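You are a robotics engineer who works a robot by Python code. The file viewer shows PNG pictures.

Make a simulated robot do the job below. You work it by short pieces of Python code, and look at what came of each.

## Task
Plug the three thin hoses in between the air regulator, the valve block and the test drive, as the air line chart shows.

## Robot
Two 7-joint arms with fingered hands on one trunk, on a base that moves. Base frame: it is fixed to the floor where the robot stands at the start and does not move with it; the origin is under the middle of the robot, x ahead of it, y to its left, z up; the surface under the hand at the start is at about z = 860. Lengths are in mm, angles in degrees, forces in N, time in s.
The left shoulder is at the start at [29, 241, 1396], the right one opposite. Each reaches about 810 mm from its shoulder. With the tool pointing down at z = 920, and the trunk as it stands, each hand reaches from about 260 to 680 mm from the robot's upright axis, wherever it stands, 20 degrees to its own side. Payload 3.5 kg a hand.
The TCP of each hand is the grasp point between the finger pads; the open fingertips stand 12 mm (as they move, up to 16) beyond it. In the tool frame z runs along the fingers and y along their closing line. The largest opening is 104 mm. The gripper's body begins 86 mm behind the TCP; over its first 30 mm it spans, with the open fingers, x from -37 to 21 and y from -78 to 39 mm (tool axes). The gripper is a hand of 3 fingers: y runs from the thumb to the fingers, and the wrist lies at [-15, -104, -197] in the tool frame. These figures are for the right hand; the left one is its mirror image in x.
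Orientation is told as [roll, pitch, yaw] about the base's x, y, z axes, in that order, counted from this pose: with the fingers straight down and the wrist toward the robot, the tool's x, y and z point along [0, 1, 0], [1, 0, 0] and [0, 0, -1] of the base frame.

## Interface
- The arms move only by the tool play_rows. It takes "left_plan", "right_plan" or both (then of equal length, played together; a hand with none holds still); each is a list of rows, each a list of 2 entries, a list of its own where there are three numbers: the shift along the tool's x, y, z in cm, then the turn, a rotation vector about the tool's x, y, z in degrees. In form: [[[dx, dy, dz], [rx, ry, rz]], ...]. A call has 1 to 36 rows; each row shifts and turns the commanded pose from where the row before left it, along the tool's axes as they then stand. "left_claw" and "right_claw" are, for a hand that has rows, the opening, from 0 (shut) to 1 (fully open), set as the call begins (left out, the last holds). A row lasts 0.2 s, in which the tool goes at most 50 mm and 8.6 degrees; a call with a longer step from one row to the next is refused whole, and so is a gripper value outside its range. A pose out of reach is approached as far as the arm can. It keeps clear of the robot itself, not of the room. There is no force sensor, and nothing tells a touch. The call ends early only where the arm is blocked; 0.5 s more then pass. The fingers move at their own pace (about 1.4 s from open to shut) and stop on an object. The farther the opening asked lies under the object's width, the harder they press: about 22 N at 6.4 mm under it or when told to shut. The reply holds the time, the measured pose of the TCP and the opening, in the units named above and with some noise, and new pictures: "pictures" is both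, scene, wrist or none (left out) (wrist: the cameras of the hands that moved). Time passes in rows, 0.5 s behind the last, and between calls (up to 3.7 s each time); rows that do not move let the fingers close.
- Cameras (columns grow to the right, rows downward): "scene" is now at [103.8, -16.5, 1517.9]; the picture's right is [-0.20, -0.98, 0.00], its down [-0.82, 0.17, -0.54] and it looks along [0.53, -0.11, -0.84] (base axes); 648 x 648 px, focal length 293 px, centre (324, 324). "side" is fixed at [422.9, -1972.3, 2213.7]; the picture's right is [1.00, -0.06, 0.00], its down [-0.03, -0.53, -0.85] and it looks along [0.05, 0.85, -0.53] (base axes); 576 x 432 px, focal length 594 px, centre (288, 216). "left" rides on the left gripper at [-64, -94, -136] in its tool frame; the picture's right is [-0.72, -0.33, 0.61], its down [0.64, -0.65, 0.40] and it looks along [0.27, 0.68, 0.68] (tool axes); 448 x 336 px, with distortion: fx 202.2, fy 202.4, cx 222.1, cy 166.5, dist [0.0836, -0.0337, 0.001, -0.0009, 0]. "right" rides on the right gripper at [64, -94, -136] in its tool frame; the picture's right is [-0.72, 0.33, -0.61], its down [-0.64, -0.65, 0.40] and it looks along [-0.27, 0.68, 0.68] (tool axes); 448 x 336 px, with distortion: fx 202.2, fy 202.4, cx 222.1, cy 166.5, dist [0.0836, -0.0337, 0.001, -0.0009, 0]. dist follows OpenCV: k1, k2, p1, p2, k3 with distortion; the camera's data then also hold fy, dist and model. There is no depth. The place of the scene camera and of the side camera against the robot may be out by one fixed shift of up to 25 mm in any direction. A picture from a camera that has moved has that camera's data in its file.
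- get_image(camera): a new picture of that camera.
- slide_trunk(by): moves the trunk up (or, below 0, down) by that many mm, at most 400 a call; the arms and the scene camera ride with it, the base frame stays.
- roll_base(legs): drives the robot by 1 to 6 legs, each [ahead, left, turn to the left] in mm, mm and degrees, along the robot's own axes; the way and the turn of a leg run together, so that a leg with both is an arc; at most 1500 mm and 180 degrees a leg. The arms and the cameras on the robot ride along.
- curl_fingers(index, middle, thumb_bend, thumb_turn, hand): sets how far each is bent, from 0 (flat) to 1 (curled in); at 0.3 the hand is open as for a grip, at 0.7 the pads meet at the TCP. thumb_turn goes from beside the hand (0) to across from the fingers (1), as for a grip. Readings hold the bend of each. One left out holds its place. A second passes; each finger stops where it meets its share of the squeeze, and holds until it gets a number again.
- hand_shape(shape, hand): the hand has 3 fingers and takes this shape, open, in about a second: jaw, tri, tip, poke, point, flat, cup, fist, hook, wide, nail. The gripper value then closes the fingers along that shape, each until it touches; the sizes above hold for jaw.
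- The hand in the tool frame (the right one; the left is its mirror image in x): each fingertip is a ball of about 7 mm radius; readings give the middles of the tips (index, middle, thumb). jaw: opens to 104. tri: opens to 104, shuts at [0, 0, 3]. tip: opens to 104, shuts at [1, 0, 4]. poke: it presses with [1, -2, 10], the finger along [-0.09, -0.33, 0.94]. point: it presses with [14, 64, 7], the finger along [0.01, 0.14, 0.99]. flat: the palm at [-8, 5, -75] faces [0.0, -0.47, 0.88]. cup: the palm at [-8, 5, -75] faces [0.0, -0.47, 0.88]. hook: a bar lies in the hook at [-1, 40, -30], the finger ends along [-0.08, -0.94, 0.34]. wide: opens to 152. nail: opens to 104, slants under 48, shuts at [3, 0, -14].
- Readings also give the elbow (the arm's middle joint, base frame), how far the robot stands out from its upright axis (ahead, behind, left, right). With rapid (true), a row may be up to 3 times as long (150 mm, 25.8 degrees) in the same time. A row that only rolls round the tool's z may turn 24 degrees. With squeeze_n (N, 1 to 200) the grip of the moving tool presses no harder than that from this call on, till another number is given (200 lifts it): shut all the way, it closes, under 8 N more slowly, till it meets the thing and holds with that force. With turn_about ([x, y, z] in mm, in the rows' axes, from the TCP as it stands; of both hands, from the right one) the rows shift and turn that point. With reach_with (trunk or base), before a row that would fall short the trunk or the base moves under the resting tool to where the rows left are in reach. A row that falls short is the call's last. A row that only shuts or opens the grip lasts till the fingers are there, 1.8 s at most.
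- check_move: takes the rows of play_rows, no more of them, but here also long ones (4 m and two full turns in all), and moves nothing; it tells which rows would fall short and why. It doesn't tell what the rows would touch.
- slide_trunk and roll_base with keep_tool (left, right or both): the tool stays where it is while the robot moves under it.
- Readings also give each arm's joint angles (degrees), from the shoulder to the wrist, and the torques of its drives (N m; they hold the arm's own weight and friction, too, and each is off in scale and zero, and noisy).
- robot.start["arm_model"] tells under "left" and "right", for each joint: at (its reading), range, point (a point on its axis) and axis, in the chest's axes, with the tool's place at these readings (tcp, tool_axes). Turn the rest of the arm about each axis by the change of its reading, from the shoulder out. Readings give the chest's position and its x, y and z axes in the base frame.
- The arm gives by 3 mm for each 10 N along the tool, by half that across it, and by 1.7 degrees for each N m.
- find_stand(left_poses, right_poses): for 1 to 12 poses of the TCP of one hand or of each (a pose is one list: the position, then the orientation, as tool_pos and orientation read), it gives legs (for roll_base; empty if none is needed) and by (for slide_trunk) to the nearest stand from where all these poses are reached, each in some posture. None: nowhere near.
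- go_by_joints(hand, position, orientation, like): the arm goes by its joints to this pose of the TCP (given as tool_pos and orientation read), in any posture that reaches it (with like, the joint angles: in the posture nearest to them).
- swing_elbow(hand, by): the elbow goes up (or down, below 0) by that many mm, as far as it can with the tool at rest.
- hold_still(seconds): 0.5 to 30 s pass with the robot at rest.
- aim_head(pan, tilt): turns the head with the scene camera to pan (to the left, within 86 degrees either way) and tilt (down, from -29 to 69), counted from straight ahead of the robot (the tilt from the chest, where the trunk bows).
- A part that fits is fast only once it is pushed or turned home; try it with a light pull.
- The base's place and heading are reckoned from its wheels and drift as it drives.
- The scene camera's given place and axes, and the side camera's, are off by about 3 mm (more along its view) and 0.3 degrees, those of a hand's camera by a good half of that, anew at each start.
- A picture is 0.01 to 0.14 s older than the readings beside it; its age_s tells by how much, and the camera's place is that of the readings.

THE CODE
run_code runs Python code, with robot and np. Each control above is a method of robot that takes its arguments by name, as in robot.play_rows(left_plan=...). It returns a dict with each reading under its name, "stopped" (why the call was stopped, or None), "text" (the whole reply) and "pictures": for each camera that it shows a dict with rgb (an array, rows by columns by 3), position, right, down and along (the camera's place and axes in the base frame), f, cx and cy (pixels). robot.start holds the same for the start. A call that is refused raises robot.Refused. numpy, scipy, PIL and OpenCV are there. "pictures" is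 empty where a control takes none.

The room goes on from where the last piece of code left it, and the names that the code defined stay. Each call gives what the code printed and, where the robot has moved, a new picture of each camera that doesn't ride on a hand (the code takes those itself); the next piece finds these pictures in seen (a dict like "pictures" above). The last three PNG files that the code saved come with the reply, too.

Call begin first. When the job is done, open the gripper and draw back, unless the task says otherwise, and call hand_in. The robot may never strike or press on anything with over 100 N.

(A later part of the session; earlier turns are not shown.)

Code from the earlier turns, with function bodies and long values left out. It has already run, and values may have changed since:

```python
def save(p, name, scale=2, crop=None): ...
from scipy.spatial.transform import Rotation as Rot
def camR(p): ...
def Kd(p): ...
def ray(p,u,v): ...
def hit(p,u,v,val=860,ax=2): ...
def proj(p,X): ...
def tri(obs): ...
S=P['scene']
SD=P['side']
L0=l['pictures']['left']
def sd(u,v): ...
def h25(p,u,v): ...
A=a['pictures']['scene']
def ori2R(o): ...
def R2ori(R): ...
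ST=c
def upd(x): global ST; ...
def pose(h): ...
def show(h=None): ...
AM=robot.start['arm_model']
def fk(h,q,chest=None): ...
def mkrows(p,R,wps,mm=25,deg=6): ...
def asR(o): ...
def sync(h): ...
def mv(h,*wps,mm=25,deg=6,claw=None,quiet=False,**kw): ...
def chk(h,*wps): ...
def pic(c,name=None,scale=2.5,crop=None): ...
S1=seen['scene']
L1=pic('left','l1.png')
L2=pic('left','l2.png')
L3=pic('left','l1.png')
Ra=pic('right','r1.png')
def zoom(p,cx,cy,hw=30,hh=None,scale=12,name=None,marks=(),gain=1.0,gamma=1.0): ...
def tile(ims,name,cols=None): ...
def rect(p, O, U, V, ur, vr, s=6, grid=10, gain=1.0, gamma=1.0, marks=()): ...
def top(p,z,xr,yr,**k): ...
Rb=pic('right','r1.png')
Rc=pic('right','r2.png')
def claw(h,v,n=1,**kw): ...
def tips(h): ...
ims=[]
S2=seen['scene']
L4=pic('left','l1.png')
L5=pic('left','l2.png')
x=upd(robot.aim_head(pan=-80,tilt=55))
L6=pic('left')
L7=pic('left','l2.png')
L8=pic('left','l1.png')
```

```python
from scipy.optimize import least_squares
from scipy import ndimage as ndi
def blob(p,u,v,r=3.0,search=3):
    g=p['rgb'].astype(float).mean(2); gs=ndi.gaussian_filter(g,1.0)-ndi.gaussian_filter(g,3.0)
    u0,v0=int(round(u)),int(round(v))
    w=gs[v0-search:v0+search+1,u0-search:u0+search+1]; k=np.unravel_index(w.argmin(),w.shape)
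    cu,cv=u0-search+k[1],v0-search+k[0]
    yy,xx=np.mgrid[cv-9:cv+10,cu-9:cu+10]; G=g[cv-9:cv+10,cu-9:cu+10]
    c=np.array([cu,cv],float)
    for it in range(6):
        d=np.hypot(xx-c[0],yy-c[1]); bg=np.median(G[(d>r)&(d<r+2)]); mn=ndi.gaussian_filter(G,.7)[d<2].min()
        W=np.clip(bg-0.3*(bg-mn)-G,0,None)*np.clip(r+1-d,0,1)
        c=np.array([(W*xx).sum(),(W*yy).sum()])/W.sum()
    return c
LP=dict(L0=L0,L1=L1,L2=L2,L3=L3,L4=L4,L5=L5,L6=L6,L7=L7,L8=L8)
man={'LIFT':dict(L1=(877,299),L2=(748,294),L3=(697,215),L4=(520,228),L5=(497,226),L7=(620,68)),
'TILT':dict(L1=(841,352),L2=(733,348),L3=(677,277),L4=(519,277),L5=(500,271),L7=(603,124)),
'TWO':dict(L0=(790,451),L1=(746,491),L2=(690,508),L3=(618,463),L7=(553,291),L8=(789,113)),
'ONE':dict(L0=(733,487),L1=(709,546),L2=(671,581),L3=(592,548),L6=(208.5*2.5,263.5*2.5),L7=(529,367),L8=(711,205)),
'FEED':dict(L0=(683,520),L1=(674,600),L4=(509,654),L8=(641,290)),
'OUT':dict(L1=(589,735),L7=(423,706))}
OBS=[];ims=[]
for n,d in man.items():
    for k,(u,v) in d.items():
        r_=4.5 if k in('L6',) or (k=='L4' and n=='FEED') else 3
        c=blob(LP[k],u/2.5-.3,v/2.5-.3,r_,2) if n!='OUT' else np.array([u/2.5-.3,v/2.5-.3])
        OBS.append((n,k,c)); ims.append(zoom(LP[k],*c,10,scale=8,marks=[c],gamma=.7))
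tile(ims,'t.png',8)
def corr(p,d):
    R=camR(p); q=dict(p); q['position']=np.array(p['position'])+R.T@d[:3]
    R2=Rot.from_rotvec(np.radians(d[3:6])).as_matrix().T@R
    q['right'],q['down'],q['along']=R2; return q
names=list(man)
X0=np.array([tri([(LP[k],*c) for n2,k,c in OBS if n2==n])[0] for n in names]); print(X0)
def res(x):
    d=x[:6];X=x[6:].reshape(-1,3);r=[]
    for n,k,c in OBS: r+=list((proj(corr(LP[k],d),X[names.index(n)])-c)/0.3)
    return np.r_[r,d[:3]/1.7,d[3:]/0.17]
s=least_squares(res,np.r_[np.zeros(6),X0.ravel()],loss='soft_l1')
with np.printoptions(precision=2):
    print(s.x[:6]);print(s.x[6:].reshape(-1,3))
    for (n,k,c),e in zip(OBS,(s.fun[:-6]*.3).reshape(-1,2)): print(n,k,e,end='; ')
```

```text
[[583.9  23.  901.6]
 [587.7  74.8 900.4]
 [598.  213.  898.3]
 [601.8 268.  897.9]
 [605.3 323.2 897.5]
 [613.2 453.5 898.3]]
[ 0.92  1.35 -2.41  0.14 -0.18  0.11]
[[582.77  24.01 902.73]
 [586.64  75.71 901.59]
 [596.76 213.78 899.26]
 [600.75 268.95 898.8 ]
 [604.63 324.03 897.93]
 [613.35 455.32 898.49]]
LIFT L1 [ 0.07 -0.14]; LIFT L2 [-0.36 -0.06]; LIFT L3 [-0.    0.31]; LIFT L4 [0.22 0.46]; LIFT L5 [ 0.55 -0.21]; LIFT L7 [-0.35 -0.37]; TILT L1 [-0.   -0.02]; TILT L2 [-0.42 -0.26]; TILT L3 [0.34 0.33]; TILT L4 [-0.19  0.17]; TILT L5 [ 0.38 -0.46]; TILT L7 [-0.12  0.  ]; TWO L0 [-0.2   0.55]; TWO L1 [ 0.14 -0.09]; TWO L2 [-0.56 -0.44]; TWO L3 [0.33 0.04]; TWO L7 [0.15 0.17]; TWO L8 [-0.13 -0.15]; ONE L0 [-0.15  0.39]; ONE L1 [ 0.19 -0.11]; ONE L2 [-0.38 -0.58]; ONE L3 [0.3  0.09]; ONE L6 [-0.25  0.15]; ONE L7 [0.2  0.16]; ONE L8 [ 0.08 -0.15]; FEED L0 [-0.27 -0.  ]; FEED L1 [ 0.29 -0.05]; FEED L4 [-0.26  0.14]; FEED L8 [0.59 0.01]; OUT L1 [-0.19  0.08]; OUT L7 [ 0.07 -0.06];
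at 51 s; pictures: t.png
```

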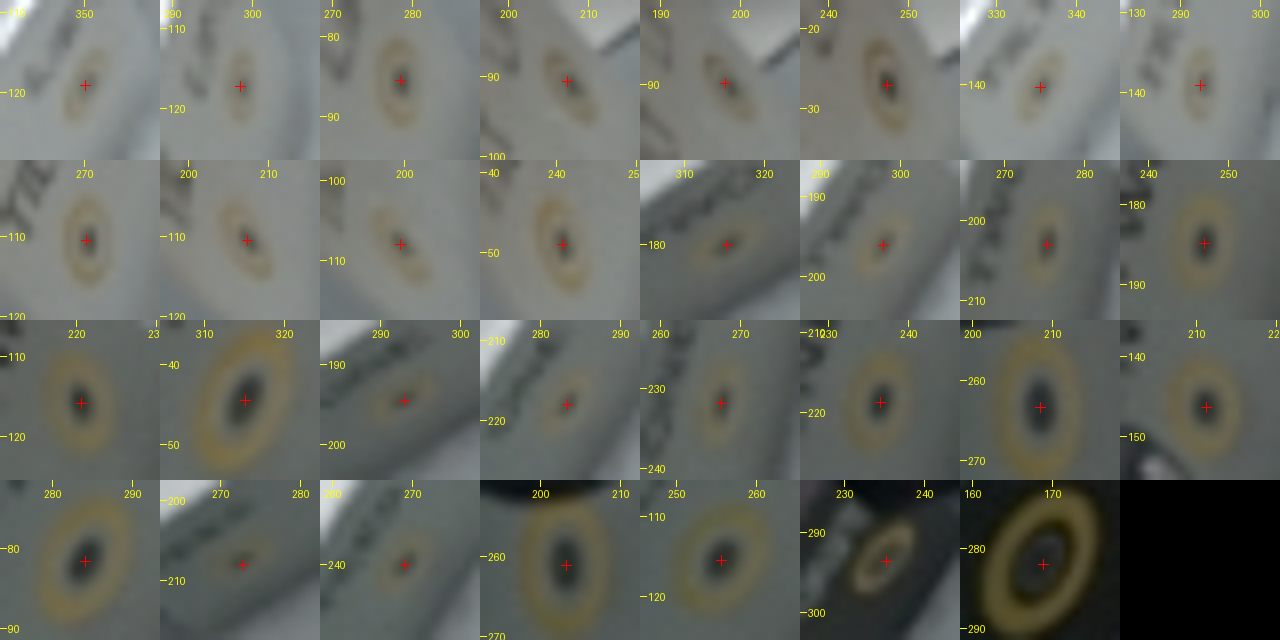

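```python
DL=s.x[:6].copy(); PORT=dict(zip(names,s.x[6:].reshape(-1,3)))
def H(p,u,v): return (corr(p,DL),u/2.5-.3,v/2.5-.3)
print('gusset foot rear',tri([H(L4,647,252),H(L5,627,238),H(L7,738,121),H(L3,820,301),H(L2,857,373)]))
print('gusset foot front',tri([H(L4,938,90),H(L5,896,52)]),hit(*H(L4,938,90),863))
print('base rear',tri([H(L4,655,349),H(L5,644,326),H(L7,710,225),H(L3,786,416),H(L8,1060,90)]),'front',hit(*H(L4,1024,183),861))
for p,u,v in [(L4,526,0),(L5,508,0),(L3,782,0),(L2,847,175),(L1,980,342)]: print(' gusset edge',hit(*H(p,u,v),84,1))
print('chart TL',tri([H(L0,848,190),H(L1,765,148),(S,158,250),(S1,237,272),(S2,221,232)]))
print('chart BL',tri([(S,207,399),(S1,250,394),(S2,239,381),(A,606/1.5,682/1.5)]))
print('chart BR',tri([h25(Ra,55,460),h25(Rb,320,288),h25(Rc,428,176)]))
print('drive FL top',tri([H(L3,636,273),H(L4,477,268),H(L5,453,262),H(L7,556,102)]),'FR top',tri([H(L3,677,142),H(L4,481,171),H(L5,455,170)]),'BL',tri([H(L3,570,283),H(L4,417,302),H(L7,497,133)]))
print('drive pin',tri([H(L3,599,184),H(L4,416,207),H(L7,517,20)]))
print('valve FL top',tri([H(L4,432,730),H(L5,440,720),H(L8,562,286)]),'BL',tri([H(L4,340,733),H(L5,337,742),H(L8,512,250)]),'FR',tri([H(L3,592,393),H(L7,519,210),H(L2,671,453)]))
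print('knob',tri([(S,60+120/4,220+317/4),H(L1,520,701),(S2,154,277)][:2]), 'reg FL top',hit(*H(L7,312,781),615,0),hit(*H(L7,368,628),611,0))
print('can top',tri([H(L0,672,256),H(L1,570,350),H(L7,303,232)]))
print('sign2 TL',tri([H(L2,513,48),H(L4,158,12),H(L5,119,22)]),'BL',tri([H(L2,828,241),H(L3,796,156),H(L4,584,178)]))
print('corner',hit(*H(L2,357,787)),hit(*H(L3,259,793)),hit(*H(L8,411,303)))
tile([top(corr(L1,DL),863,(680,940),(-50,560),s=2.2,grid=50),top(corr(L0,DL),863,(680,940),(-50,560),s=2.2,grid=50)],'t.png',1)
save(SD,'side.png',6,(80,60,260,420))
```

```text
gusset foot rear (array([502.7,  86. , 865.5]), [1.8, 0.4, 0.7, 1.4, 0.3])
gusset foot front (array([339.5,  98. , 863.9]), [0.1, 0.1]) [339.1  97.1 863. ]
base rear (array([513.5, 163. , 860.9]), [0.9, 0.1, 0.5, 0.7, 1.1]) front [339.5 174.7 861. ]
 gusset edge [ 476.3   84.  1020. ]
 gusset edge [ 478.7   84.  1009.4]
 gusset edge [ 473.5   84.  1041.7]
 gusset edge [ 470.5   84.  1055.4]
 gusset edge [486.3  84.  972.4]
chart TL (array([ 484.7,  164. , 1209. ]), [5.9, 5.3, 4.0, 4.0, 3.4])
chart BL (array([336.9, 175.5, 945.6]), [1.4, 1.2, 0.7, 0.9])
chart BR (array([ 310. , -246.1,  957.6]), [0.2, 0.9, 0.8])
drive FL top (array([592.6,  96.8, 939.8]), [0.7, 2.1, 2.4, 1.0]) FR top (array([586. ,  -5.9, 942.1]), [0.3, 0.3, 0.0]) BL (array([642.4,  98.7, 946.3]), [0.3, 1.0, 0.8])
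drive pin (array([613.5,  48. , 974.3]), [0.1, 0.7, 0.8])
valve FL top (array([611.8, 352.6, 936.1]), [1.0, 1.2, 1.4]) BL (array([667.5, 348.7, 940.6]), [0.8, 0.9, 0.8]) FR (array([596.2, 185.2, 942.5]), [0.9, 0.4, 0.8])
knob (array([659.2, 465. , 938.9]), [1.4, 1.4]) reg FL top [615.  482.7 943.2] [611.  424.9 943.7]
can top (array([779.8, 174.1, 993.2]), [1.8, 1.4, 2.0])
sign2 TL (array([ 689.5,  -55.7, 1127.2]), [1.4, 0.9, 0.8]) BL (array([539.4, -47.8, 863.2]), [0.5, 0.9, 1.4])
corner [925.2 540.1 860. ] [930.1 539.8 860. ] [928.5 429.4 860. ]
at 51 s; pictures: t.png
```

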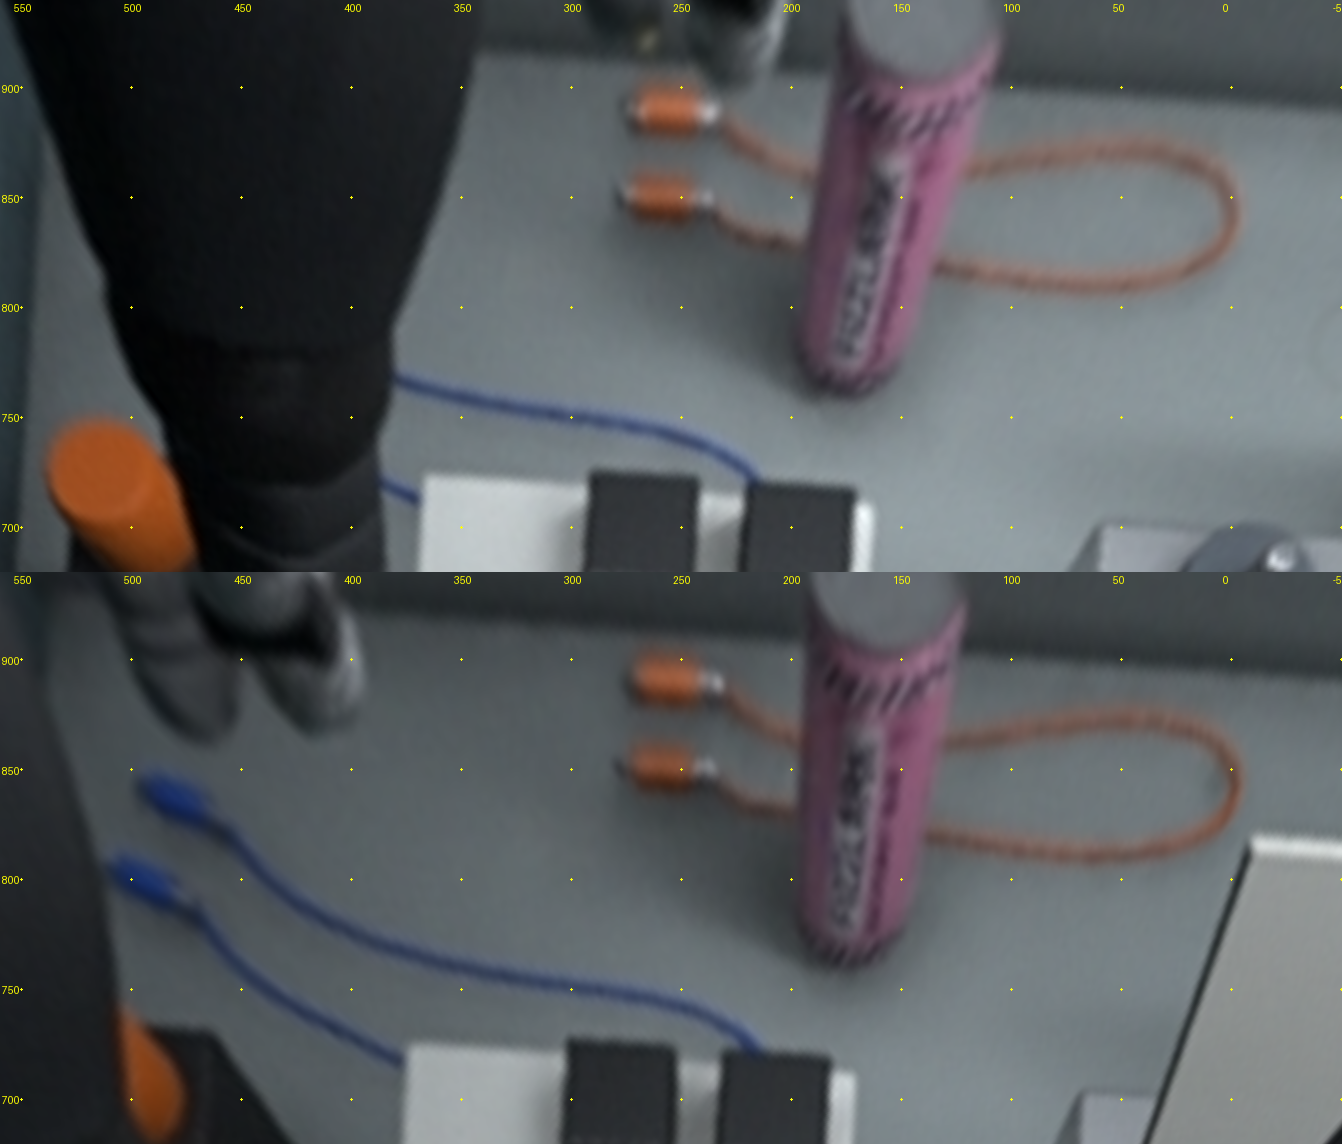

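```python
mv('left',((450,380,1050),(0,0,0)),((400,330,1150),(0,0,0)))
upd(robot.aim_head(pan=0,tilt=57))
upd(robot.roll_base(legs=[[-280,0,0]])); show()
TR=[(ST['trunk travel left (down, up)'],ST['chest position'],ST['chest axes'][0],ST['robot x, y, heading'])]
ims=[]
for i in range(3):
    upd(robot.slide_trunk(by=-90)); show()
    TR.append((ST['trunk travel left (down, up)'],ST['chest position'],ST['chest axes'][0],ST['robot x, y, heading']))
    p=pic('side'); ims.append(zoom(p,120,240,110,180,3,gamma=.7))
tile(ims,'t.png')
for t in TR: print(t)
```

```text
err [ 0.1 -1.4  1.7] [0.4 0.2 0.2]
left [400.1, 328.6, 1151.7] [0.4, 0.2, 0.2] w 14.4 q [11.7, 47.8, -0.2, 131.8, 41.1, -94.0, 29.6] elb [93.4, 461.6, 1203.4]
 base [-0.2, -0.6, -0.1] chest [8.5, -0.9, 1395.5] [0.9997, 0.0, -0.0254] out [455.0, 240.0, 541.0, 506.0] t 53.1
left [109.5, 330.3, 1149.6] [0.4, 0.3, 0.3] w 14.4 q [11.8, 47.7, -0.2, 131.6, 41.3, -93.9, 29.5] elb [-198.4, 463.0, 1199.9]
right [-36.6, -378.2, 1059.3] [0.0, -0.1, 0.2] w 103.5 q [-46.8, 36.7, 33.5, 143.2, 40.8, -64.6, 13.6] elb [-416.8, -435.4, 1224.1]
 base [-287.7, -2.4, 0.2] chest [-282.2, 0.5, 1395.6] [0.9997, 0.0044, -0.0249] out [454.0, 240.0, 541.0, 506.0] t 57.4
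left [109.0, 329.3, 1060.4] [0.4, 0.3, 0.3] w 14.4 q [10.2, 53.3, -0.5, 134.1, 43.4, -90.1, 34.1] elb [-200.6, 480.5, 1130.6]
right [-37.3, -378.8, 964.4] [0.0, 0.4, 0.3] w 103.5 q [-46.1, 33.6, 34.4, 143.5, 41.3, -64.4, 10.5] elb [-414.4, -425.6, 1131.5]
 base [-288.2, -2.4, 0.2] chest [-269.8, -1.5, 1309.5] [0.9982, 0.0044, -0.0599] out [455.0, 240.0, 560.0, 494.0] t 59.0
left [107.1, 330.7, 972.5] [0.3, 0.3, 0.3] w 14.4 q [7.5, 59.4, 2.5, 138.6, 46.0, -86.7, 39.1] elb [-199.7, 501.5, 1063.2]
right [-36.8, -380.7, 863.9] [0.1, 3.2, 0.2] w 103.5 q [-46.3, 33.2, 35.3, 143.8, 42.0, -64.3, 9.9] elb [-406.2, -420.6, 1051.8]
 base [-288.2, -2.4, 0.2] chest [-248.4, 0.2, 1217.1] [0.993, 0.0044, -0.1184] out [455.0, 240.0, 579.0, 492.0] t 60.7
left [110.3, 331.1, 882.2] [0.4, 0.6, 0.3] w 14.4 q [2.1, 61.8, 11.0, 143.7, 47.8, -85.4, 41.1] elb [-197.6, 511.3, 981.4]
right [-36.4, -381.2, 760.7] [0.4, 7.5, 0.3] w 103.5 q [-46.6, 32.7, 36.4, 143.8, 43.2, -63.8, 9.2] elb [-391.0, -416.2, 974.1]
 base [-288.2, -2.4, 0.2] chest [-219.9, 0.4, 1126.0] [0.9798, 0.0043, -0.1998] out [457.0, 240.0, 587.0, 491.0] t 62.4
([-490.0, 264.0], [-282.2, 0.5, 1395.6], [0.9997, 0.0044, -0.0249], [-287.7, -2.4, 0.2])
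([-400.0, 354.0], [-269.8, -1.5, 1309.5], [0.9982, 0.0044, -0.0599], [-288.2, -2.4, 0.2])
([-310.0, 444.0], [-248.4, 0.2, 1217.1], [0.993, 0.0044, -0.1184], [-288.2, -2.4, 0.2])
([-220.0, 534.0], [-219.9, 0.4, 1126.0], [0.9798, 0.0043, -0.1998], [-288.2, -2.4, 0.2])
at 62 s; pictures: scene, side, t.png
```

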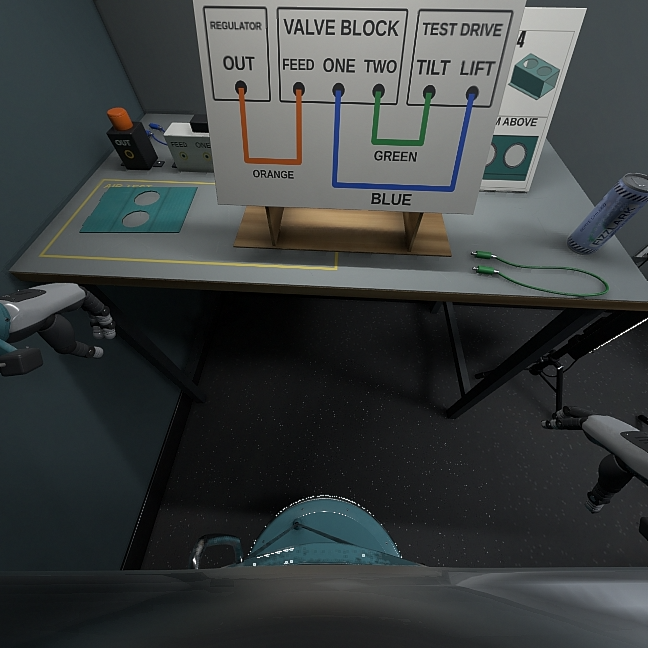

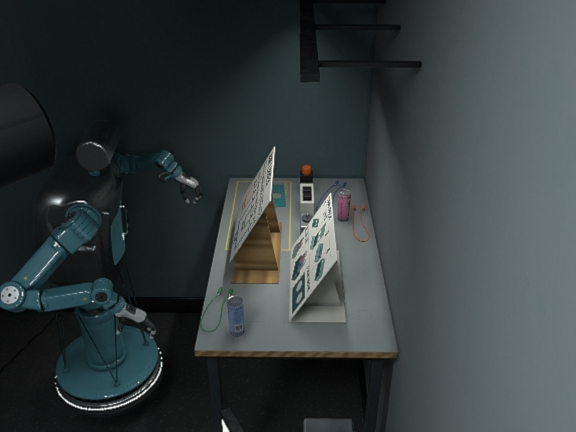

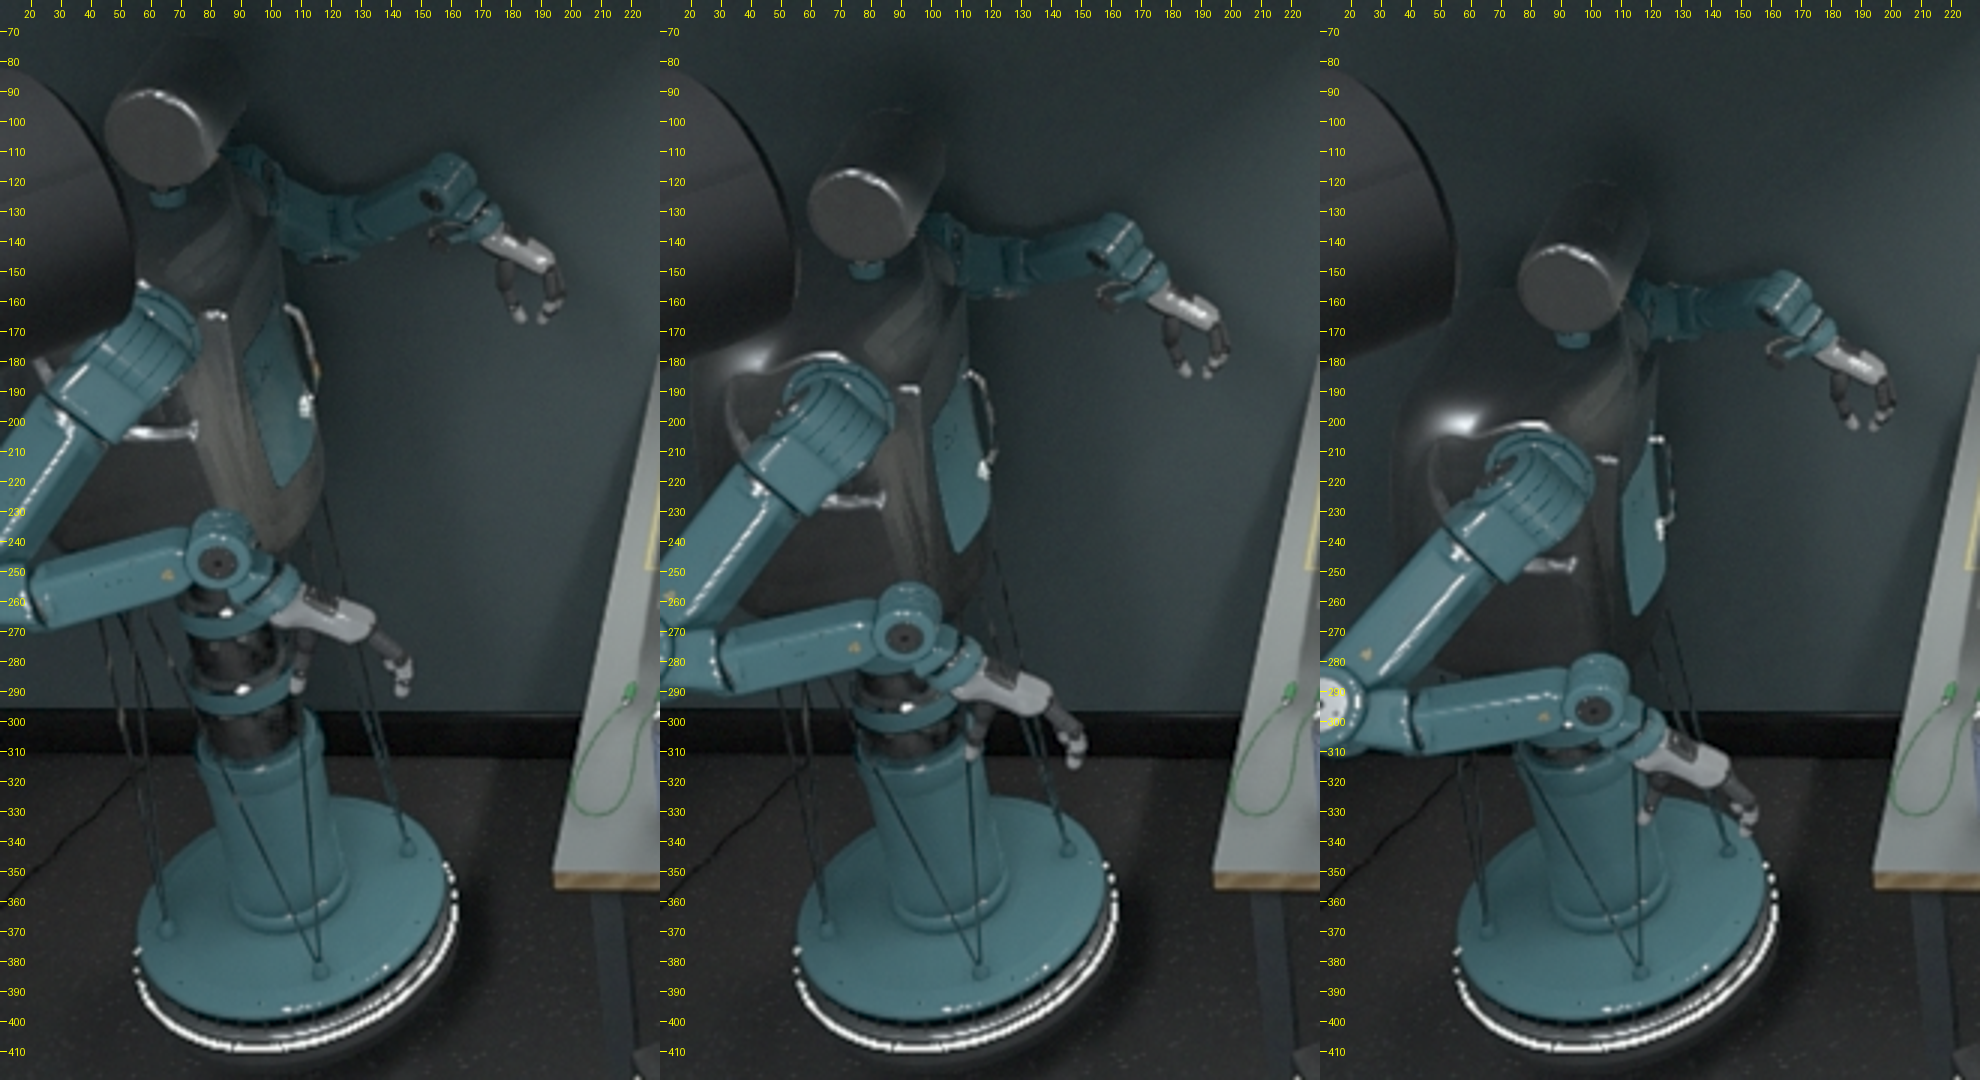

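```python
S3=seen['scene']
upd(robot.slide_trunk(by=270)); sync('left'); sync('right'); show()
for (u,v,y) in [(116,215,0),(108,238,0),(96,242,-120),(116,180,200),(45,250,-150),(143,342,130),(115,383,-170)]: print(hit(SD,u,v,y,1)-np.array([-288,0,0]))
print('legs',[hit(S3,u,v,0) for u,v in [(203,398),(450,416),(166,445),(130,560),(545,367),(557,415)]])
def chest_at(bx,by,hd,dz):
    zs=[-270,-180,-90,0,100,264]; x=np.interp(dz,zs,[68,40,18.4,8.6,3.7,2]); z=np.interp(dz,zs,[1126,1217,1309.5,1395.7,1495.5,1660]); t=np.interp(dz,zs,[.2,.118,.06,.0254,.0065,0])
    Rz=Rot.from_euler('z',hd,degrees=True).as_matrix()
    return np.array([bx,by,0])+Rz@np.array([x,0,z]), Rz@Rot.from_euler('y',np.arcsin(t)).as_matrix()
from scipy.spatial import ConvexHull
TA=np.radians(-4.05); EX=np.array([np.cos(TA),np.sin(TA),0]); EY=np.array([-np.sin(TA),np.cos(TA),0]); EZ=np.array([0,0,1.])
def boxpts(c,dx,dy,z0,z1): return np.array([np.array([c[0],c[1],0])+a*EX+b*EY+z*EZ for a in dx for b in dy for z in (z0,z1)])
def seg_pts(a,b,n): return np.linspace(np.array(a,float),np.array(b,float),n)
def quad_pts(a,b,c,d,step=8):
    n=int(np.linalg.norm(np.subtract(a,b))/step)+2; m=int(np.linalg.norm(np.subtract(a,d))/step)+2
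    return np.concatenate([seg_pts(p,q,m) for p,q in zip(seg_pts(a,b,n),seg_pts(d,c,n))])
def box_surf(P):
    i=[(0,1,3,2),(4,5,7,6),(0,1,5,4),(2,3,7,6),(1,3,7,5)]
    return np.concatenate([quad_pts(*P[list(k)],step=5) for k in i])
from scipy.spatial import cKDTree
OB={}
OB['chart']=np.concatenate([quad_pts((490,165,1210),(461,-264,1210),(309,-250,945),(337,177,945)),
  quad_pts((503,87,862),(452,90,1150),(345,97,960),(339,98,862)),quad_pts((484,-190,862),(433,-187,1150),(326,-180,960),(320,-179,862))])
OB['sign2']=quad_pts((690,-55,1127),(660,-485,1127),(510,-476,862),(539,-47,862))
OB['drive']=np.concatenate([box_surf(boxpts((584.7,49.5),(0,60),(-52,52),860,943)),box_surf(boxpts((614,48),(-23,23),(-23,23),940,953)),seg_pts((614,48,950),(614,48,976),8)])
OB['valve']=np.concatenate([box_surf(boxpts((600.8,268.7),(0,62),(-86,86),860,941)),box_surf(boxpts((600.8,268.7),(12,50),(-75,20),940,962))])
OB['reg']=np.concatenate([box_surf(boxpts((613.3,455),(0,60),(-30,30),860,945)),box_surf(boxpts((613.3,455),(12,48),(-18,18),940,980))])
OB['pink']=box_surf(boxpts((780,174),(-25,25),(-25,25),860,995))
OB['bluecan']=box_surf(boxpts((337,-511),(-27,27),(-27,27),860,995))
OB['lamp']=box_surf(boxpts((570,0),(-30,60),(-520,430),1695,1730))
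KD={k:cKDTree(v) for k,v in OB.items()}
CORNER=np.array([932,540,0.])
def clear(pts,rad):
    out={k:float((t.query(pts)[0]-rad).min()) for k,t in KD.items()}
    out['lwall']=float((-(pts-CORNER)@EY-rad).min()); out['bwall']=float((-(pts-CORNER)@EX-rad).min())
    a=(pts-CORNER)@EX; b=(pts-CORNER)@EY
    d=np.sqrt(np.clip(-660-a,0,None)**2+np.clip(-1170-b,0,None)**2+np.clip(np.abs(pts[:,2]-845)-15,0,None)**2)
    out['table']=float((d-rad).min()); return out
def hand_sph(h,p,R):
    sx=1 if h=='left' else -1
    L=[((-64,-94,-136),22),((-35,-90,-160),15),((15,-104,-197),52),((15,-70,-154),42),((10,-35,-112),36),((8,-5,-85),30),((6,22,-68),24),((0,-42,-75),22),((0,-40,-40),13),((3,38,-35),17)]
    return np.array([p+R@(np.array(c)*[sx,1,1]) for c,r in L]),np.array([r for c,r in L],float)
def arm_sph(h,q,chest=None):
    t,R,P,_=fk(h,q,chest)
    a=np.concatenate([seg_pts(P[1],P[3],8),seg_pts(P[3],P[5],10)]); r=np.r_[np.full(7,62.),70,70,55,np.full(8,45.)]
    return a,r
def body_sph(chest):
    cp,cR=chest
    L=[(x,y,z) for x in (-70,70) for y in (-90,0,90) for z in (-330,-240,-150,-60)]
    a=[cp+cR@np.array(k) for k in L]; r=[95.]*len(L)
    for y in(-1,1):
        a.append(cp+cR@np.array([110,170*y,-130]));r.append(60)
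    return np.array(a),np.array(r)
def fmt(c,lim=60): return {k:round(v) for k,v in c.items() if v<lim}
def nowclear(h='left'):
    print(' clear arm',fmt(clear(*arm_sph(h,ST[h+'_joint angles']))),'hand',fmt(clear(*hand_sph(h,*pose(h)))))
def ik(h,p,R,chest,q0,elbow=None,we=0.02):
    lo,hi=np.array(AM[h]['range']).T
    def f(q):
        t,Rt,P,_=fk(h,q,chest)
        r=np.r_[t-p,200*Rot.from_matrix(Rt@R.T).as_rotvec()]
        return np.r_[r,we*(P[3]-elbow)] if elbow is not None else np.r_[r,0.01*(q-q0)]
    s=least_squares(f,np.clip(q0,lo+1,hi-1),bounds=(lo,hi),max_nfev=60)
    return s.x,np.linalg.norm(s.fun[:6]),fk(h,s.x,chest)[2][3]
def Rins(roll=0,yaw=-94.05):
    # tool x along the heading yaw+90; roll>0 leans the hand to the left of the plug (toward tool -y)
    return ori2R((0,0,yaw))@Rot.from_euler('x',-roll,degrees=True).as_matrix()
print(Rins(20)@np.array([15,-104,-197]),Rins(-20)@np.array([15,-104,-197]))
nowclear()
```

```text
left [109.9, 330.8, 1150.5] [0.4, 0.7, 0.3] w 14.4 q [14.5, 60.9, -9.0, 131.2, 46.9, -84.7, 39.4] elb [-201.7, 502.5, 1252.7]
right [-34.8, -381.2, 1028.8] [0.5, 7.5, 0.2] w 103.5 q [-39.5, 39.0, 27.4, 137.3, 41.2, -71.7, 13.6] elb [-386.5, -442.1, 1206.9]
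 base [-288.1, -2.4, 0.2] chest [-280.1, 0.5, 1393.6] [0.9996, 0.0044, -0.0265] out [457.0, 240.0, 579.0, 512.0] t 66.2
[ 159.3    0.  1008.7]
[112.3   0.  903.7]
[ 102.2 -120.   967.3]
[ 128.7  200.  1054.1]
[ -76.6 -150.   959.3]
[141.8 130.  220.9]
[  75.9 -170.   276.5]
legs [array([318.3, 528.6,   0. ]), array([ 244.4, -528.9,    0. ]), array([125.5, 632.4,   0. ]), array([-234.1,  645.1,    0. ]), array([  470.7, -1020.5,     0. ]), array([ 250.2, -981.1,    0. ])]
[ 26.6 163.6 149.5] [ 17.1  29.2 220.7]
 clear arm {'lwall': 47} hand {}
at 66 s; pictures: scene, side
```

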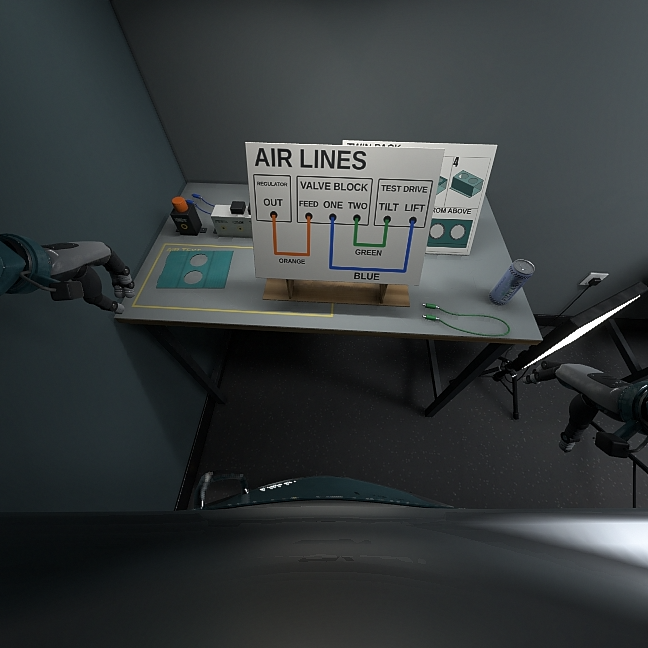

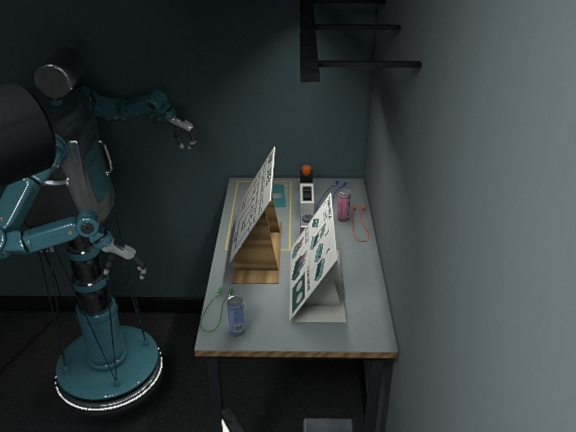

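```python
S4=seen['scene']; print('panel',tri([(S4,512,376),(SD,224,414)]))
def swivel_sols(h,p,R,chest,angs=(0,20,40,60,80,100),q0=None):
    sx=1 if h=='left' else -1
    sh=chest[0]+chest[1]@np.array([19.8,240.5*sx,0]); w=np.array(p)+R@np.array([15*sx,-104,-197])
    d=np.linalg.norm(w-sh)
    if d>575: return d,[]
    n=(w-sh)/d; a=(303**2-280**2+d*d)/(2*d); r=np.sqrt(max(303**2-a*a,0))
    dn=-EZ+n*n[2]; dn/=np.linalg.norm(dn); ou=np.cross(n,dn)*sx
    out=[];q=np.array(q0 if q0 is not None else [30,30,-15,80,55,-70,-40.])
    for an in angs:
        e=sh+a*n+r*(np.cos(np.radians(an))*dn+np.sin(np.radians(an))*ou)
        q2,err,el=ik(h,np.array(p,float),R,chest,q,e,0.05)
        if err<2: q=q2
        out.append((an,q2,err,el,clear(*arm_sph(h,q2,chest))))
    return d,out
def evalp(name,p,R,stand,angs=(20,50,80),h='left'):
    ch=chest_at(*stand); d,o=swivel_sols(h,p,R,ch,angs)
    print(name,'d',round(d),'hand',fmt(clear(*hand_sph(h,np.array(p,float),R)),40))
    for an,q,err,el,c in o: print('   ',an,q.round(),'err',round(err,1),'elb',el.round(),fmt(c,50))
for stand in [(60,260,-45,-60),(70,230,-35,-100)]:
    print('=== stand',stand,'body',fmt(clear(*body_sph(chest_at(*stand))),100))
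    evalp('LIFT pre',PORT['LIFT']-35*EX,Rins(15),stand)
    evalp('LIFT pre0',PORT['LIFT']-35*EX,Rins(0),stand)
    evalp('LIFT in',PORT['LIFT']-16*EX,Rins(15),stand)
    evalp('TWO',PORT['TWO']-16*EX,Rins(0),stand)
    evalp('FEED',PORT['FEED']-16*EX,Rins(-10),stand)
    evalp('OUT',PORT['OUT']-16*EX,Rins(-30),stand)
    evalp('blue near',(798,494,868),ori2R((0,0,-25)),stand)
    evalp('blue far',(837,480,868),ori2R((0,0,-25)),stand)
    evalp('orange near',(850,260,868),ori2R((0,0,-3)),stand)
```

```text
panel (array([ 248.8, -631.2,  583.2]), [36.7, 36.7])
=== stand (60, 260, -45, -60) body {'table': 70}
LIFT pre d 477 hand {'drive': 15}
    20 [ 19.  15.  -7.  82.  56. -61. -54.] err 0.0 elb [ 384.  383. 1064.] {}
    50 [ 26.  33. -33.  82.  71. -43. -42.] err 0.0 elb [ 449.  424. 1105.] {}
    80 [ 44.  45. -68.  82.  88. -23. -36.] err 0.0 elb [ 506.  428. 1170.] {}
LIFT pre0 d 482 hand {'chart': 19, 'sign2': 31, 'drive': 16}
    20 [ 26.  14. -12.  80.  41. -72. -41.] err 0.0 elb [ 401.  352. 1078.] {'chart': 42}
    50 [ 35.  30. -39.  80.  58. -56. -27.] err 0.0 elb [ 465.  388. 1120.] {}
    80 [ 54.  41. -74.  80.  72. -38. -16.] err 0.0 elb [ 517.  390. 1187.] {}
LIFT in d 491 hand {'sign2': 33, 'drive': -3}
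    20 [ 22.  15.  -6.  77.  58. -61. -57.] err 0.0 elb [ 396.  374. 1071.] {}
    50 [ 28.  32. -33.  77.  75. -43. -47.] err 0.0 elb [ 455.  415. 1110.] {}
    80 [ 46.  44. -68.  77.  96. -24. -44.] err 0.0 elb [ 508.  421. 1171.] {}
TWO d 433 hand {'valve': -2}
    20 [  6.  18.  18.  96.  50. -87. -61.] err 0.0 elb [ 359.  448. 1056.] {}
    50 [  3.  40.  -2.  96.  67. -67. -49.] err 0.0 elb [ 410.  520. 1104.] {'lwall': -14}
    80 [ 12.  60. -30.  96.  82. -45. -41.] err 0.0 elb [ 470.  550. 1180.] {'lwall': -47}
FEED d 421 hand {'valve': -4}
    20 [  1.  19.  31.  99.  44. -99. -70.] err 0.0 elb [ 345.  471. 1056.] {'lwall': 40}
    50 [ -8.  39.  15.  99.  62. -80. -56.] err 0.0 elb [ 381.  555. 1106.] {'lwall': -46}
    80 [-12.  61.  -3.  99.  78. -58. -47.] err 0.0 elb [ 433.  597. 1186.] {'lwall': -92}
OUT d 419 hand {'valve': 25, 'reg': -2, 'table': 33}
    20 [  -1.   19.   40.   99.   25. -108.  -82.] err 0.0 elb [ 342.  485. 1058.] {'lwall': 26}
    50 [-14.  38.  26.  99.  48. -94. -63.] err 0.0 elb [ 363.  574. 1110.] {'lwall': -63}
    80 [-26.  59.  14.  99.  65. -74. -50.] err 0.0 elb [ 406.  623. 1191.] {'lwall': -116}
blue near d 550 hand {'reg': 12, 'lwall': -48, 'table': 26}
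    20 [ 14.  37.  44.  50.  41. -56. -43.] err 0.0 elb [ 440.  499. 1116.] {'lwall': -41}
    50 [  5.  47.  22.  50.  62. -45. -32.] err 0.0 elb [ 441.  543. 1141.] {'lwall': -41}
    80 [  2.  59.  -3.  50.  84. -33. -26.] err 0.0 elb [ 455.  570. 1181.] {'lwall': -66}
blue far d 580 hand {'lwall': -37, 'bwall': 37, 'table': 26}
orange near d 576 hand {'pink': -12, 'bwall': 7, 'table': 26}
=== stand (70, 230, -35, -100) body {'chart': 88, 'table': 33}
LIFT pre d 465 hand {'drive': 15}
    20 [ 25.  13. -15.  86.  56. -66. -49.] err 0.0 elb [ 383.  379. 1031.] {}
    50 [ 34.  30. -41.  86.  71. -47. -38.] err 0.0 elb [ 447.  426. 1077.] {}
    80 [ 55.  41. -76.  86.  87. -27. -31.] err 0.0 elb [ 503.  435. 1148.] {}
LIFT pre0 d 472 hand {'chart': 19, 'sign2': 31, 'drive': 16}
    20 [ 32.  10. -20.  83.  42. -78. -39.] err 0.0 elb [ 401.  346. 1047.] {'chart': 46}
    50 [ 43.  26. -47.  83.  59. -62. -25.] err 0.0 elb [ 464.  388. 1093.] {}
    80 [ 63.  35. -80.  83.  75. -43. -15.] err 0.0 elb [ 514.  396. 1166.] {}
LIFT in d 479 hand {'sign2': 33, 'drive': -3}
    20 [ 27.  13. -14.  81.  57. -66. -52.] err 0.0 elb [ 395.  372. 1039.] {}
    50 [ 37.  30. -41.  81.  74. -48. -42.] err 0.0 elb [ 453.  418. 1082.] {}
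    80 [ 56.  40. -76.  81.  94. -28. -39.] err 0.0 elb [ 505.  428. 1150.] {}
TWO d 423 hand {'valve': -2}
    20 [ 14.  19.   8.  98.  52. -92. -57.] err 0.0 elb [ 364.  445. 1024.] {}
    50 [ 15.  41. -13.  98.  69. -72. -46.] err 0.0 elb [ 411.  521. 1076.] {'lwall': -14}
    80 [ 32.  60. -48.  98.  85. -49. -40.] err 0.0 elb [ 465.  553. 1159.] {'lwall': -50}
FEED d 413 hand {'valve': -4}
    20 [   9.   21.   21.  101.   46. -104.  -66.] err 0.0 elb [ 354.  470. 1025.] {'lwall': 40}
    50 [  4.  43.   3. 101.  66. -84. -53.] err 0.0 elb [ 384.  557. 1079.] {'lwall': -48}
    80 [ 10.  65. -22. 101.  82. -61. -46.] err 0.0 elb [ 429.  600. 1165.] {'lwall': -95}
OUT d 413 hand {'valve': 25, 'reg': -2, 'table': 33}
    20 [   7.   23.   30.  101.   28. -114.  -80.] err 0.0 elb [ 351.  487. 1028.] {'lwall': 24}
    50 [ -3.  44.  15. 101.  51. -99. -61.] err 0.0 elb [ 367.  577. 1083.] {'lwall': -67}
    80 [ -7.  66.  -1. 101.  69. -78. -49.] err 0.0 elb [ 402.  626. 1170.] {'lwall': -119}
blue near d 544 hand {'reg': 12, 'lwall': -48, 'table': 26}
    20 [ 24.  37.  31.  54.  40. -61. -39.] err 0.0 elb [ 435.  503. 1087.] {'lwall': -41}
    50 [ 18.  49.   8.  54.  61. -50. -28.] err 0.0 elb [ 434.  549. 1115.] {'lwall': -44}
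    80 [ 21.  62. -22.  54.  83. -37. -22.] err 0.0 elb [ 448.  577. 1160.] {'lwall': -73}
blue far d 575 hand {'lwall': -37, 'bwall': 37, 'table': 26}
    20 [ 39.  41.  19.  31.  44. -52. -45.] err 0.0 elb [ 483.  485. 1134.] {'lwall': -30}
    50 [ 38.  49.  -9.  31.  68. -45. -39.] err 0.0 elb [ 483.  507. 1147.] {'lwall': -30}
    80 [ 44.  56. -42.  31.  96. -37. -37.] err 0.0 elb [ 489.  520. 1169.] {'lwall': -30}
orange near d 570 hand {'pink': -12, 'bwall': 7, 'table': 26}
    20 [ 50.  22.  -4.  36.   5. -48.  23.] err 0.0 elb [ 486.  366. 1124.] {}
    50 [ 53.  30. -35.  36.  25. -46.  35.] err 0.0 elb [ 500.  389. 1141.] {}
    80 [ 61.  35. -68.  36.  45. -41.  47.] err 0.0 elb [ 514.  399. 1167.] {}
at 66 s; pictures: none, as the robot has not moved
```

```python
def mount(p,pp,RR): return RR.T@(np.array(p['position'])-pp), RR.T@camR(p).T
pl=pic('left');pr=pic('right')
MNT={'left':mount(pl,*pose('left')),'right':mount(pr,*pose('right'))}
with np.printoptions(precision=3): print(MNT)
def campose(h,p,R):
    q=dict(pl); q['position']=np.array(p)+R@MNT[h][0]; q['right'],q['down'],q['along']=(R@MNT[h][1]).T; return q
def rel(p,o):
    bx,by,hd=ST['robot x, y, heading']; Rz=Rot.from_euler('z',hd,degrees=True).as_matrix()
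    return np.array([bx,by,0])+Rz@np.array(p,float), Rz@asR(o)
# candidate: left hand fingers down, yaw -60; right hand low, looking left-forward
for po,o in [((400,-60,1120),(0,0,40)),((380,-100,1100),(0,-30,45)),((420,-60,1130),(20,-30,60))]:
    p,R=rel(po,o); c=campose('right',p,R); print(c['position'],np.round(c['along'],2), 'left tcp at',proj(c,rel((380,70,1150),(0,0,0))[0]),np.linalg.norm(c['position']-rel((380,70,1150),(0,0,0))[0]))
    chk('right',(p,R))
```

```text
{'left': (array([ -63.67 ,  -93.803, -136.012]), array([[-0.721,  0.64 ,  0.266],
       [-0.326, -0.652,  0.685],
       [ 0.612,  0.407,  0.678]])), 'right': (array([  64.152,  -94.755, -135.542]), array([[-0.72 , -0.64 , -0.267],
       [ 0.326, -0.652,  0.684],
       [-0.612,  0.406,  0.679]]))}
[  -1.7  -73.2 1255.5] [ 0.7  0.2 -0.7] left tcp at [165.8  51.4] 200.09735994204428
every row is in reach
right fingertips at the last pose, as now bent (base frame): [[150.0, -18.0, 1117.0], [162.0, -30.0, 1116.0], [65.0, -99.0, 1118.0]]
[ -58.8 -162.2 1170. ] [ 0.8  0.5 -0.2] left tcp at [170.3  63.8] 276.5210693637783
every row is in reach
right fingertips at the last pose, as now bent (base frame): [[122.0, -59.0, 1126.0], [135.0, -70.0, 1126.0], [55.0, -136.0, 1069.0]]
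[  42.1 -190.  1211.9] [ 0.5  0.8 -0.3] left tcp at [162.6 123.8] 270.79855039101494
every row is in reach
right fingertips at the last pose, as now bent (base frame): [[149.0, -13.0, 1158.0], [165.0, -17.0, 1153.0], [105.0, -103.0, 1099.0]]
at 66 s; pictures: scene, side
```

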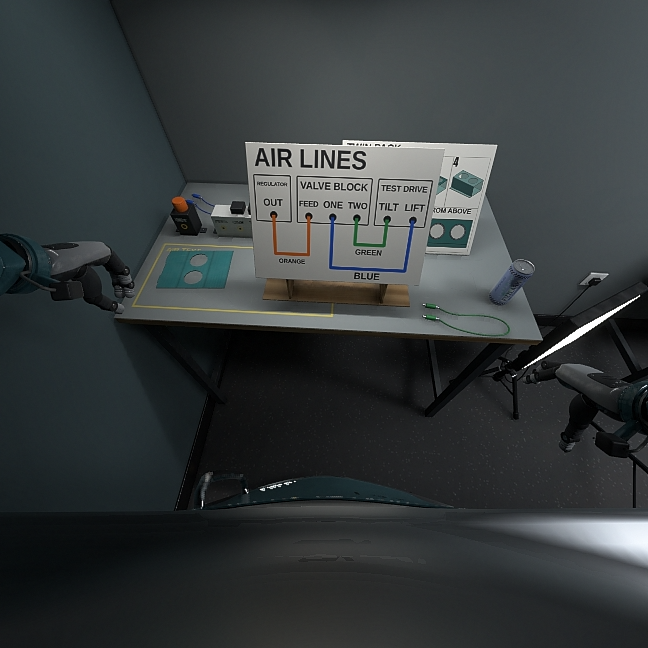

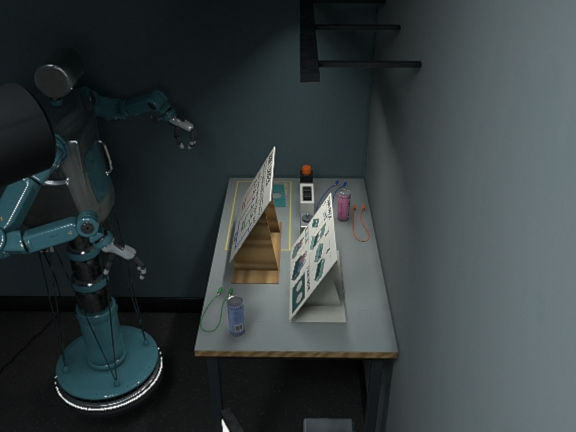

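```python
def curchest(): return np.array(ST['chest position']),np.array(ST['chest axes']).T
def sphdist(A,B): return float((np.linalg.norm(A[0][:,None]-B[0][None],axis=2)-A[1][:,None]-B[1][None]).min())
def full_hand(h,p,R):
    a,r=hand_sph(h,p,R); return np.vstack([a,p]),np.r_[r,22]
def lookposes(h,target,campos,px=(140,140)):
    d=np.array(target,float)-campos; d/=np.linalg.norm(d)
    v=MNT[h][1]@np.array([(px[0]-222)/202,(px[1]-166.5)/202,1]); v/=np.linalg.norm(v)
    R1=Rot.align_vectors([d],[v])[0].as_matrix(); out=[]
    for a in range(0,360,15):
        R=Rot.from_rotvec(d*np.radians(a)).as_matrix()@R1; out.append((campos-R@MNT[h][0],R))
    return out
pL,RL=rel((400,110,1170),(0,0,-75))
qL,e,el=ik('left',pL,RL,curchest(),np.array([20,30,-10,110,50,-90,-30.])); print(qL,e,el)
for dirn in [(0.0,1,-0.15),(0.5,0.85,-0.3)]:
  dirn=np.array(dirn)/np.linalg.norm(dirn); cp=pL+RL@(dirn*140)
  print('cam',cp)
  for p,R in lookposes('right',pL+RL@np.array([5,0,-5]),cp,(120,150)):
    q,e,el=ik('right',p,R,curchest(),np.array([10,30,0,110,30,-60,10.]))
    if e<1: print(p,R2ori(R),q.round(),'hh',round(sphdist(full_hand('left',pL,RL),full_hand('right',p,R))),'body',round(sphdist(body_sph(curchest()),full_hand('right',p,R))))
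```

```text
[  37.4   17.9  -19.7  114.7   62.1 -105.8  -24. ] 0.0010839852737491728 [ -70.   325.6 1173.9]
cam [ 147.8  -24.6 1190.8]
[  30.4  104.4 1158.8] [177.2  65.7 108.4] [ 14.  -9. -15.  94.  74. -99. 106.] hh 38 body 131
[  28.9  106.7 1181.1] [-151.1   60.8  135.2] [  14.  -10.  -15.   98.   76. -101.  125.] hh 39 body 126
[  33.2  110.3 1203. ] [-130.6   51.1  150.6] [  16.  -10.  -16.  100.   80. -100.  144.] hh 37 body 117
[  42.9  114.8 1222.8] [-117.4   39.4  158.3] [ 19.  -6. -20. 101.  86. -94. 163.] hh 22 body 119
[  57.4  120.1 1239.2] [-107.7   26.9  162. ] [ 57.  26. -73. 100. -40.  45. -22.] hh 6 body 122
[  75.7  125.8 1251.1] [-99.6  14.  163.1] [ 73.  26. -91.  97. -11.  39. -26.] hh -9 body 133
[  96.5  131.4 1257.7] [-92.    1.1 162.4] [  35.    2.  -32.   93.  103.  -74. -152.] hh -26 body 152
[ 118.4  136.6 1258.6] [-84.1 -11.5 160. ] [  34.   -7.  -22.   88.   95.  -81. -137.] hh -32 body 175
[ 139.9  141.1 1253.7] [-75.1 -23.7 155.5] [  38.   -6.  -23.   81.   97.  -77. -125.] hh -27 body 200
[ 159.6  144.4 1243.2] [-63.8 -34.9 148.3] [  40.  -10.  -19.   75.   94.  -79. -114.] hh -32 body 227
[ 176.1  146.5 1228. ] [-48.9 -44.5 136.9] [  42.  -15.  -11.   67.   86.  -82. -103.] hh -10 body 249
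[ 188.2  147.1 1209.1] [-28.8 -51.  120.3] [ 44. -14. -12.  60.  87. -80. -93.] hh 12 body 249
[ 195.3  146.3 1187.7] [ -4.7 -52.8  99.5] [ 46. -14. -13.  53.  87. -77. -83.] hh 32 body 249
[ 196.7  144.  1165.4] [ 18.4 -49.2  79.8] [ 47. -17.  -5.  47.  79. -79. -73.] hh 47 body 250
[ 192.4  140.4 1143.5] [ 36.6 -41.5  65. ] [ 47. -17.  -3.  43.  75. -79. -62.] hh 47 body 250
[ 182.7  135.9 1123.7] [ 50.2 -31.3  55.2] [ 46. -17.  -1.  42.  72. -79. -50.] hh 45 body 250
[ 168.2  130.6 1107.3] [ 60.5 -19.7  49. ] [ 43. -15.  -5.  44.  73. -79. -35.] hh 43 body 250
[ 150.   124.9 1095.4] [69.1 -7.3 45.3] [ 39. -15.  -6.  48.  71. -80. -19.] hh 41 body 250
[ 129.2  119.3 1088.7] [76.8  5.5 43.4] [ 34. -14.  -8.  55.  69. -82.  -3.] hh 40 body 234
[ 107.3  114.1 1087.9] [84.4 18.4 43.3] [ 29. -12. -11.  62.  70. -84.  15.] hh 38 body 211
[  85.8  109.6 1092.8] [92.9 31.1 45.2] [ 25.  -9. -14.  69.  71. -86.  33.] hh 37 body 190
[  66.1  106.3 1103.3] [103.5  43.5  49.9] [ 21.  -8. -15.  76.  71. -89.  51.] hh 37 body 171
[  49.6  104.2 1118.5] [118.6  54.7  59.8] [ 18.  -7. -17.  83.  73. -91.  69.] hh 37 body 152
[  37.4  103.6 1137.4] [142.7  63.2  78.8] [ 15. -11. -12.  89.  69. -99.  86.] hh 37 body 138
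cam [ 207.3   15.4 1210.7]
[  53.2   62.1 1136.4] [134.   71.2 101.2] [  44.   -6.  -26.   55.   80. -115.   71.] hh 38 body 155
[  44.7   61.8 1157.3] [-176.7   74.2  144.6] [  43.   -2.  -30.   63.   89. -115.   92.] hh 31 body 146
[  40.2   65.7 1179. ] [-137.3   67.1  178.1] [  43.   -1.  -32.   68.   96. -115.  113.] hh 25 body 143
[  40.1   73.6 1200.1] [-118.1   55.8 -168.9] [  43.   -1.  -32.   71.  100. -115.  133.] hh 20 body 142
[  44.3   84.8 1219.2] [-106.9   43.2 -164.2] [  44.   -3.  -30.   71.  102. -115.  152.] hh 8 body 143
[  52.6   98.6 1234.9] [ -98.5   30.4 -163.2] [  46.   -6.  -28.   70.  103. -115.  169.] hh -5 body 139
[  64.3  114.2 1246.2] [ -91.3   17.5 -164.1] [ 65.   7. -65.  66. 138. -92. 172.] hh -15 body 142
[  78.8  130.3 1252.4] [ -84.1    4.9 -166.7] [  51.  -15.  -20.   60.   97. -115. -161.] hh -25 body 152
[  94.9  146.  1252.9] [ -76.3   -7.4 -170.8] [  55.  -18.  -16.   51.   93. -114. -150.] hh -34 body 169
[ 111.7  160.1 1247.7] [ -67.2  -18.9 -176.8] [  61.  -21.  -11.   39.   88. -112. -142.] hh -28 body 184
[  79.7   74.9 1102.8] [93.6 49.  73.3] [  53.  -17.   -2.   27.   49. -111.   22.] hh 38 body 184
[  65.1   66.6 1117.9] [107.5  61.2  80.8] [  46.  -12.  -16.   44.   66. -115.   48.] hh 38 body 168
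at 66 s; pictures: none, as the robot has not moved
```

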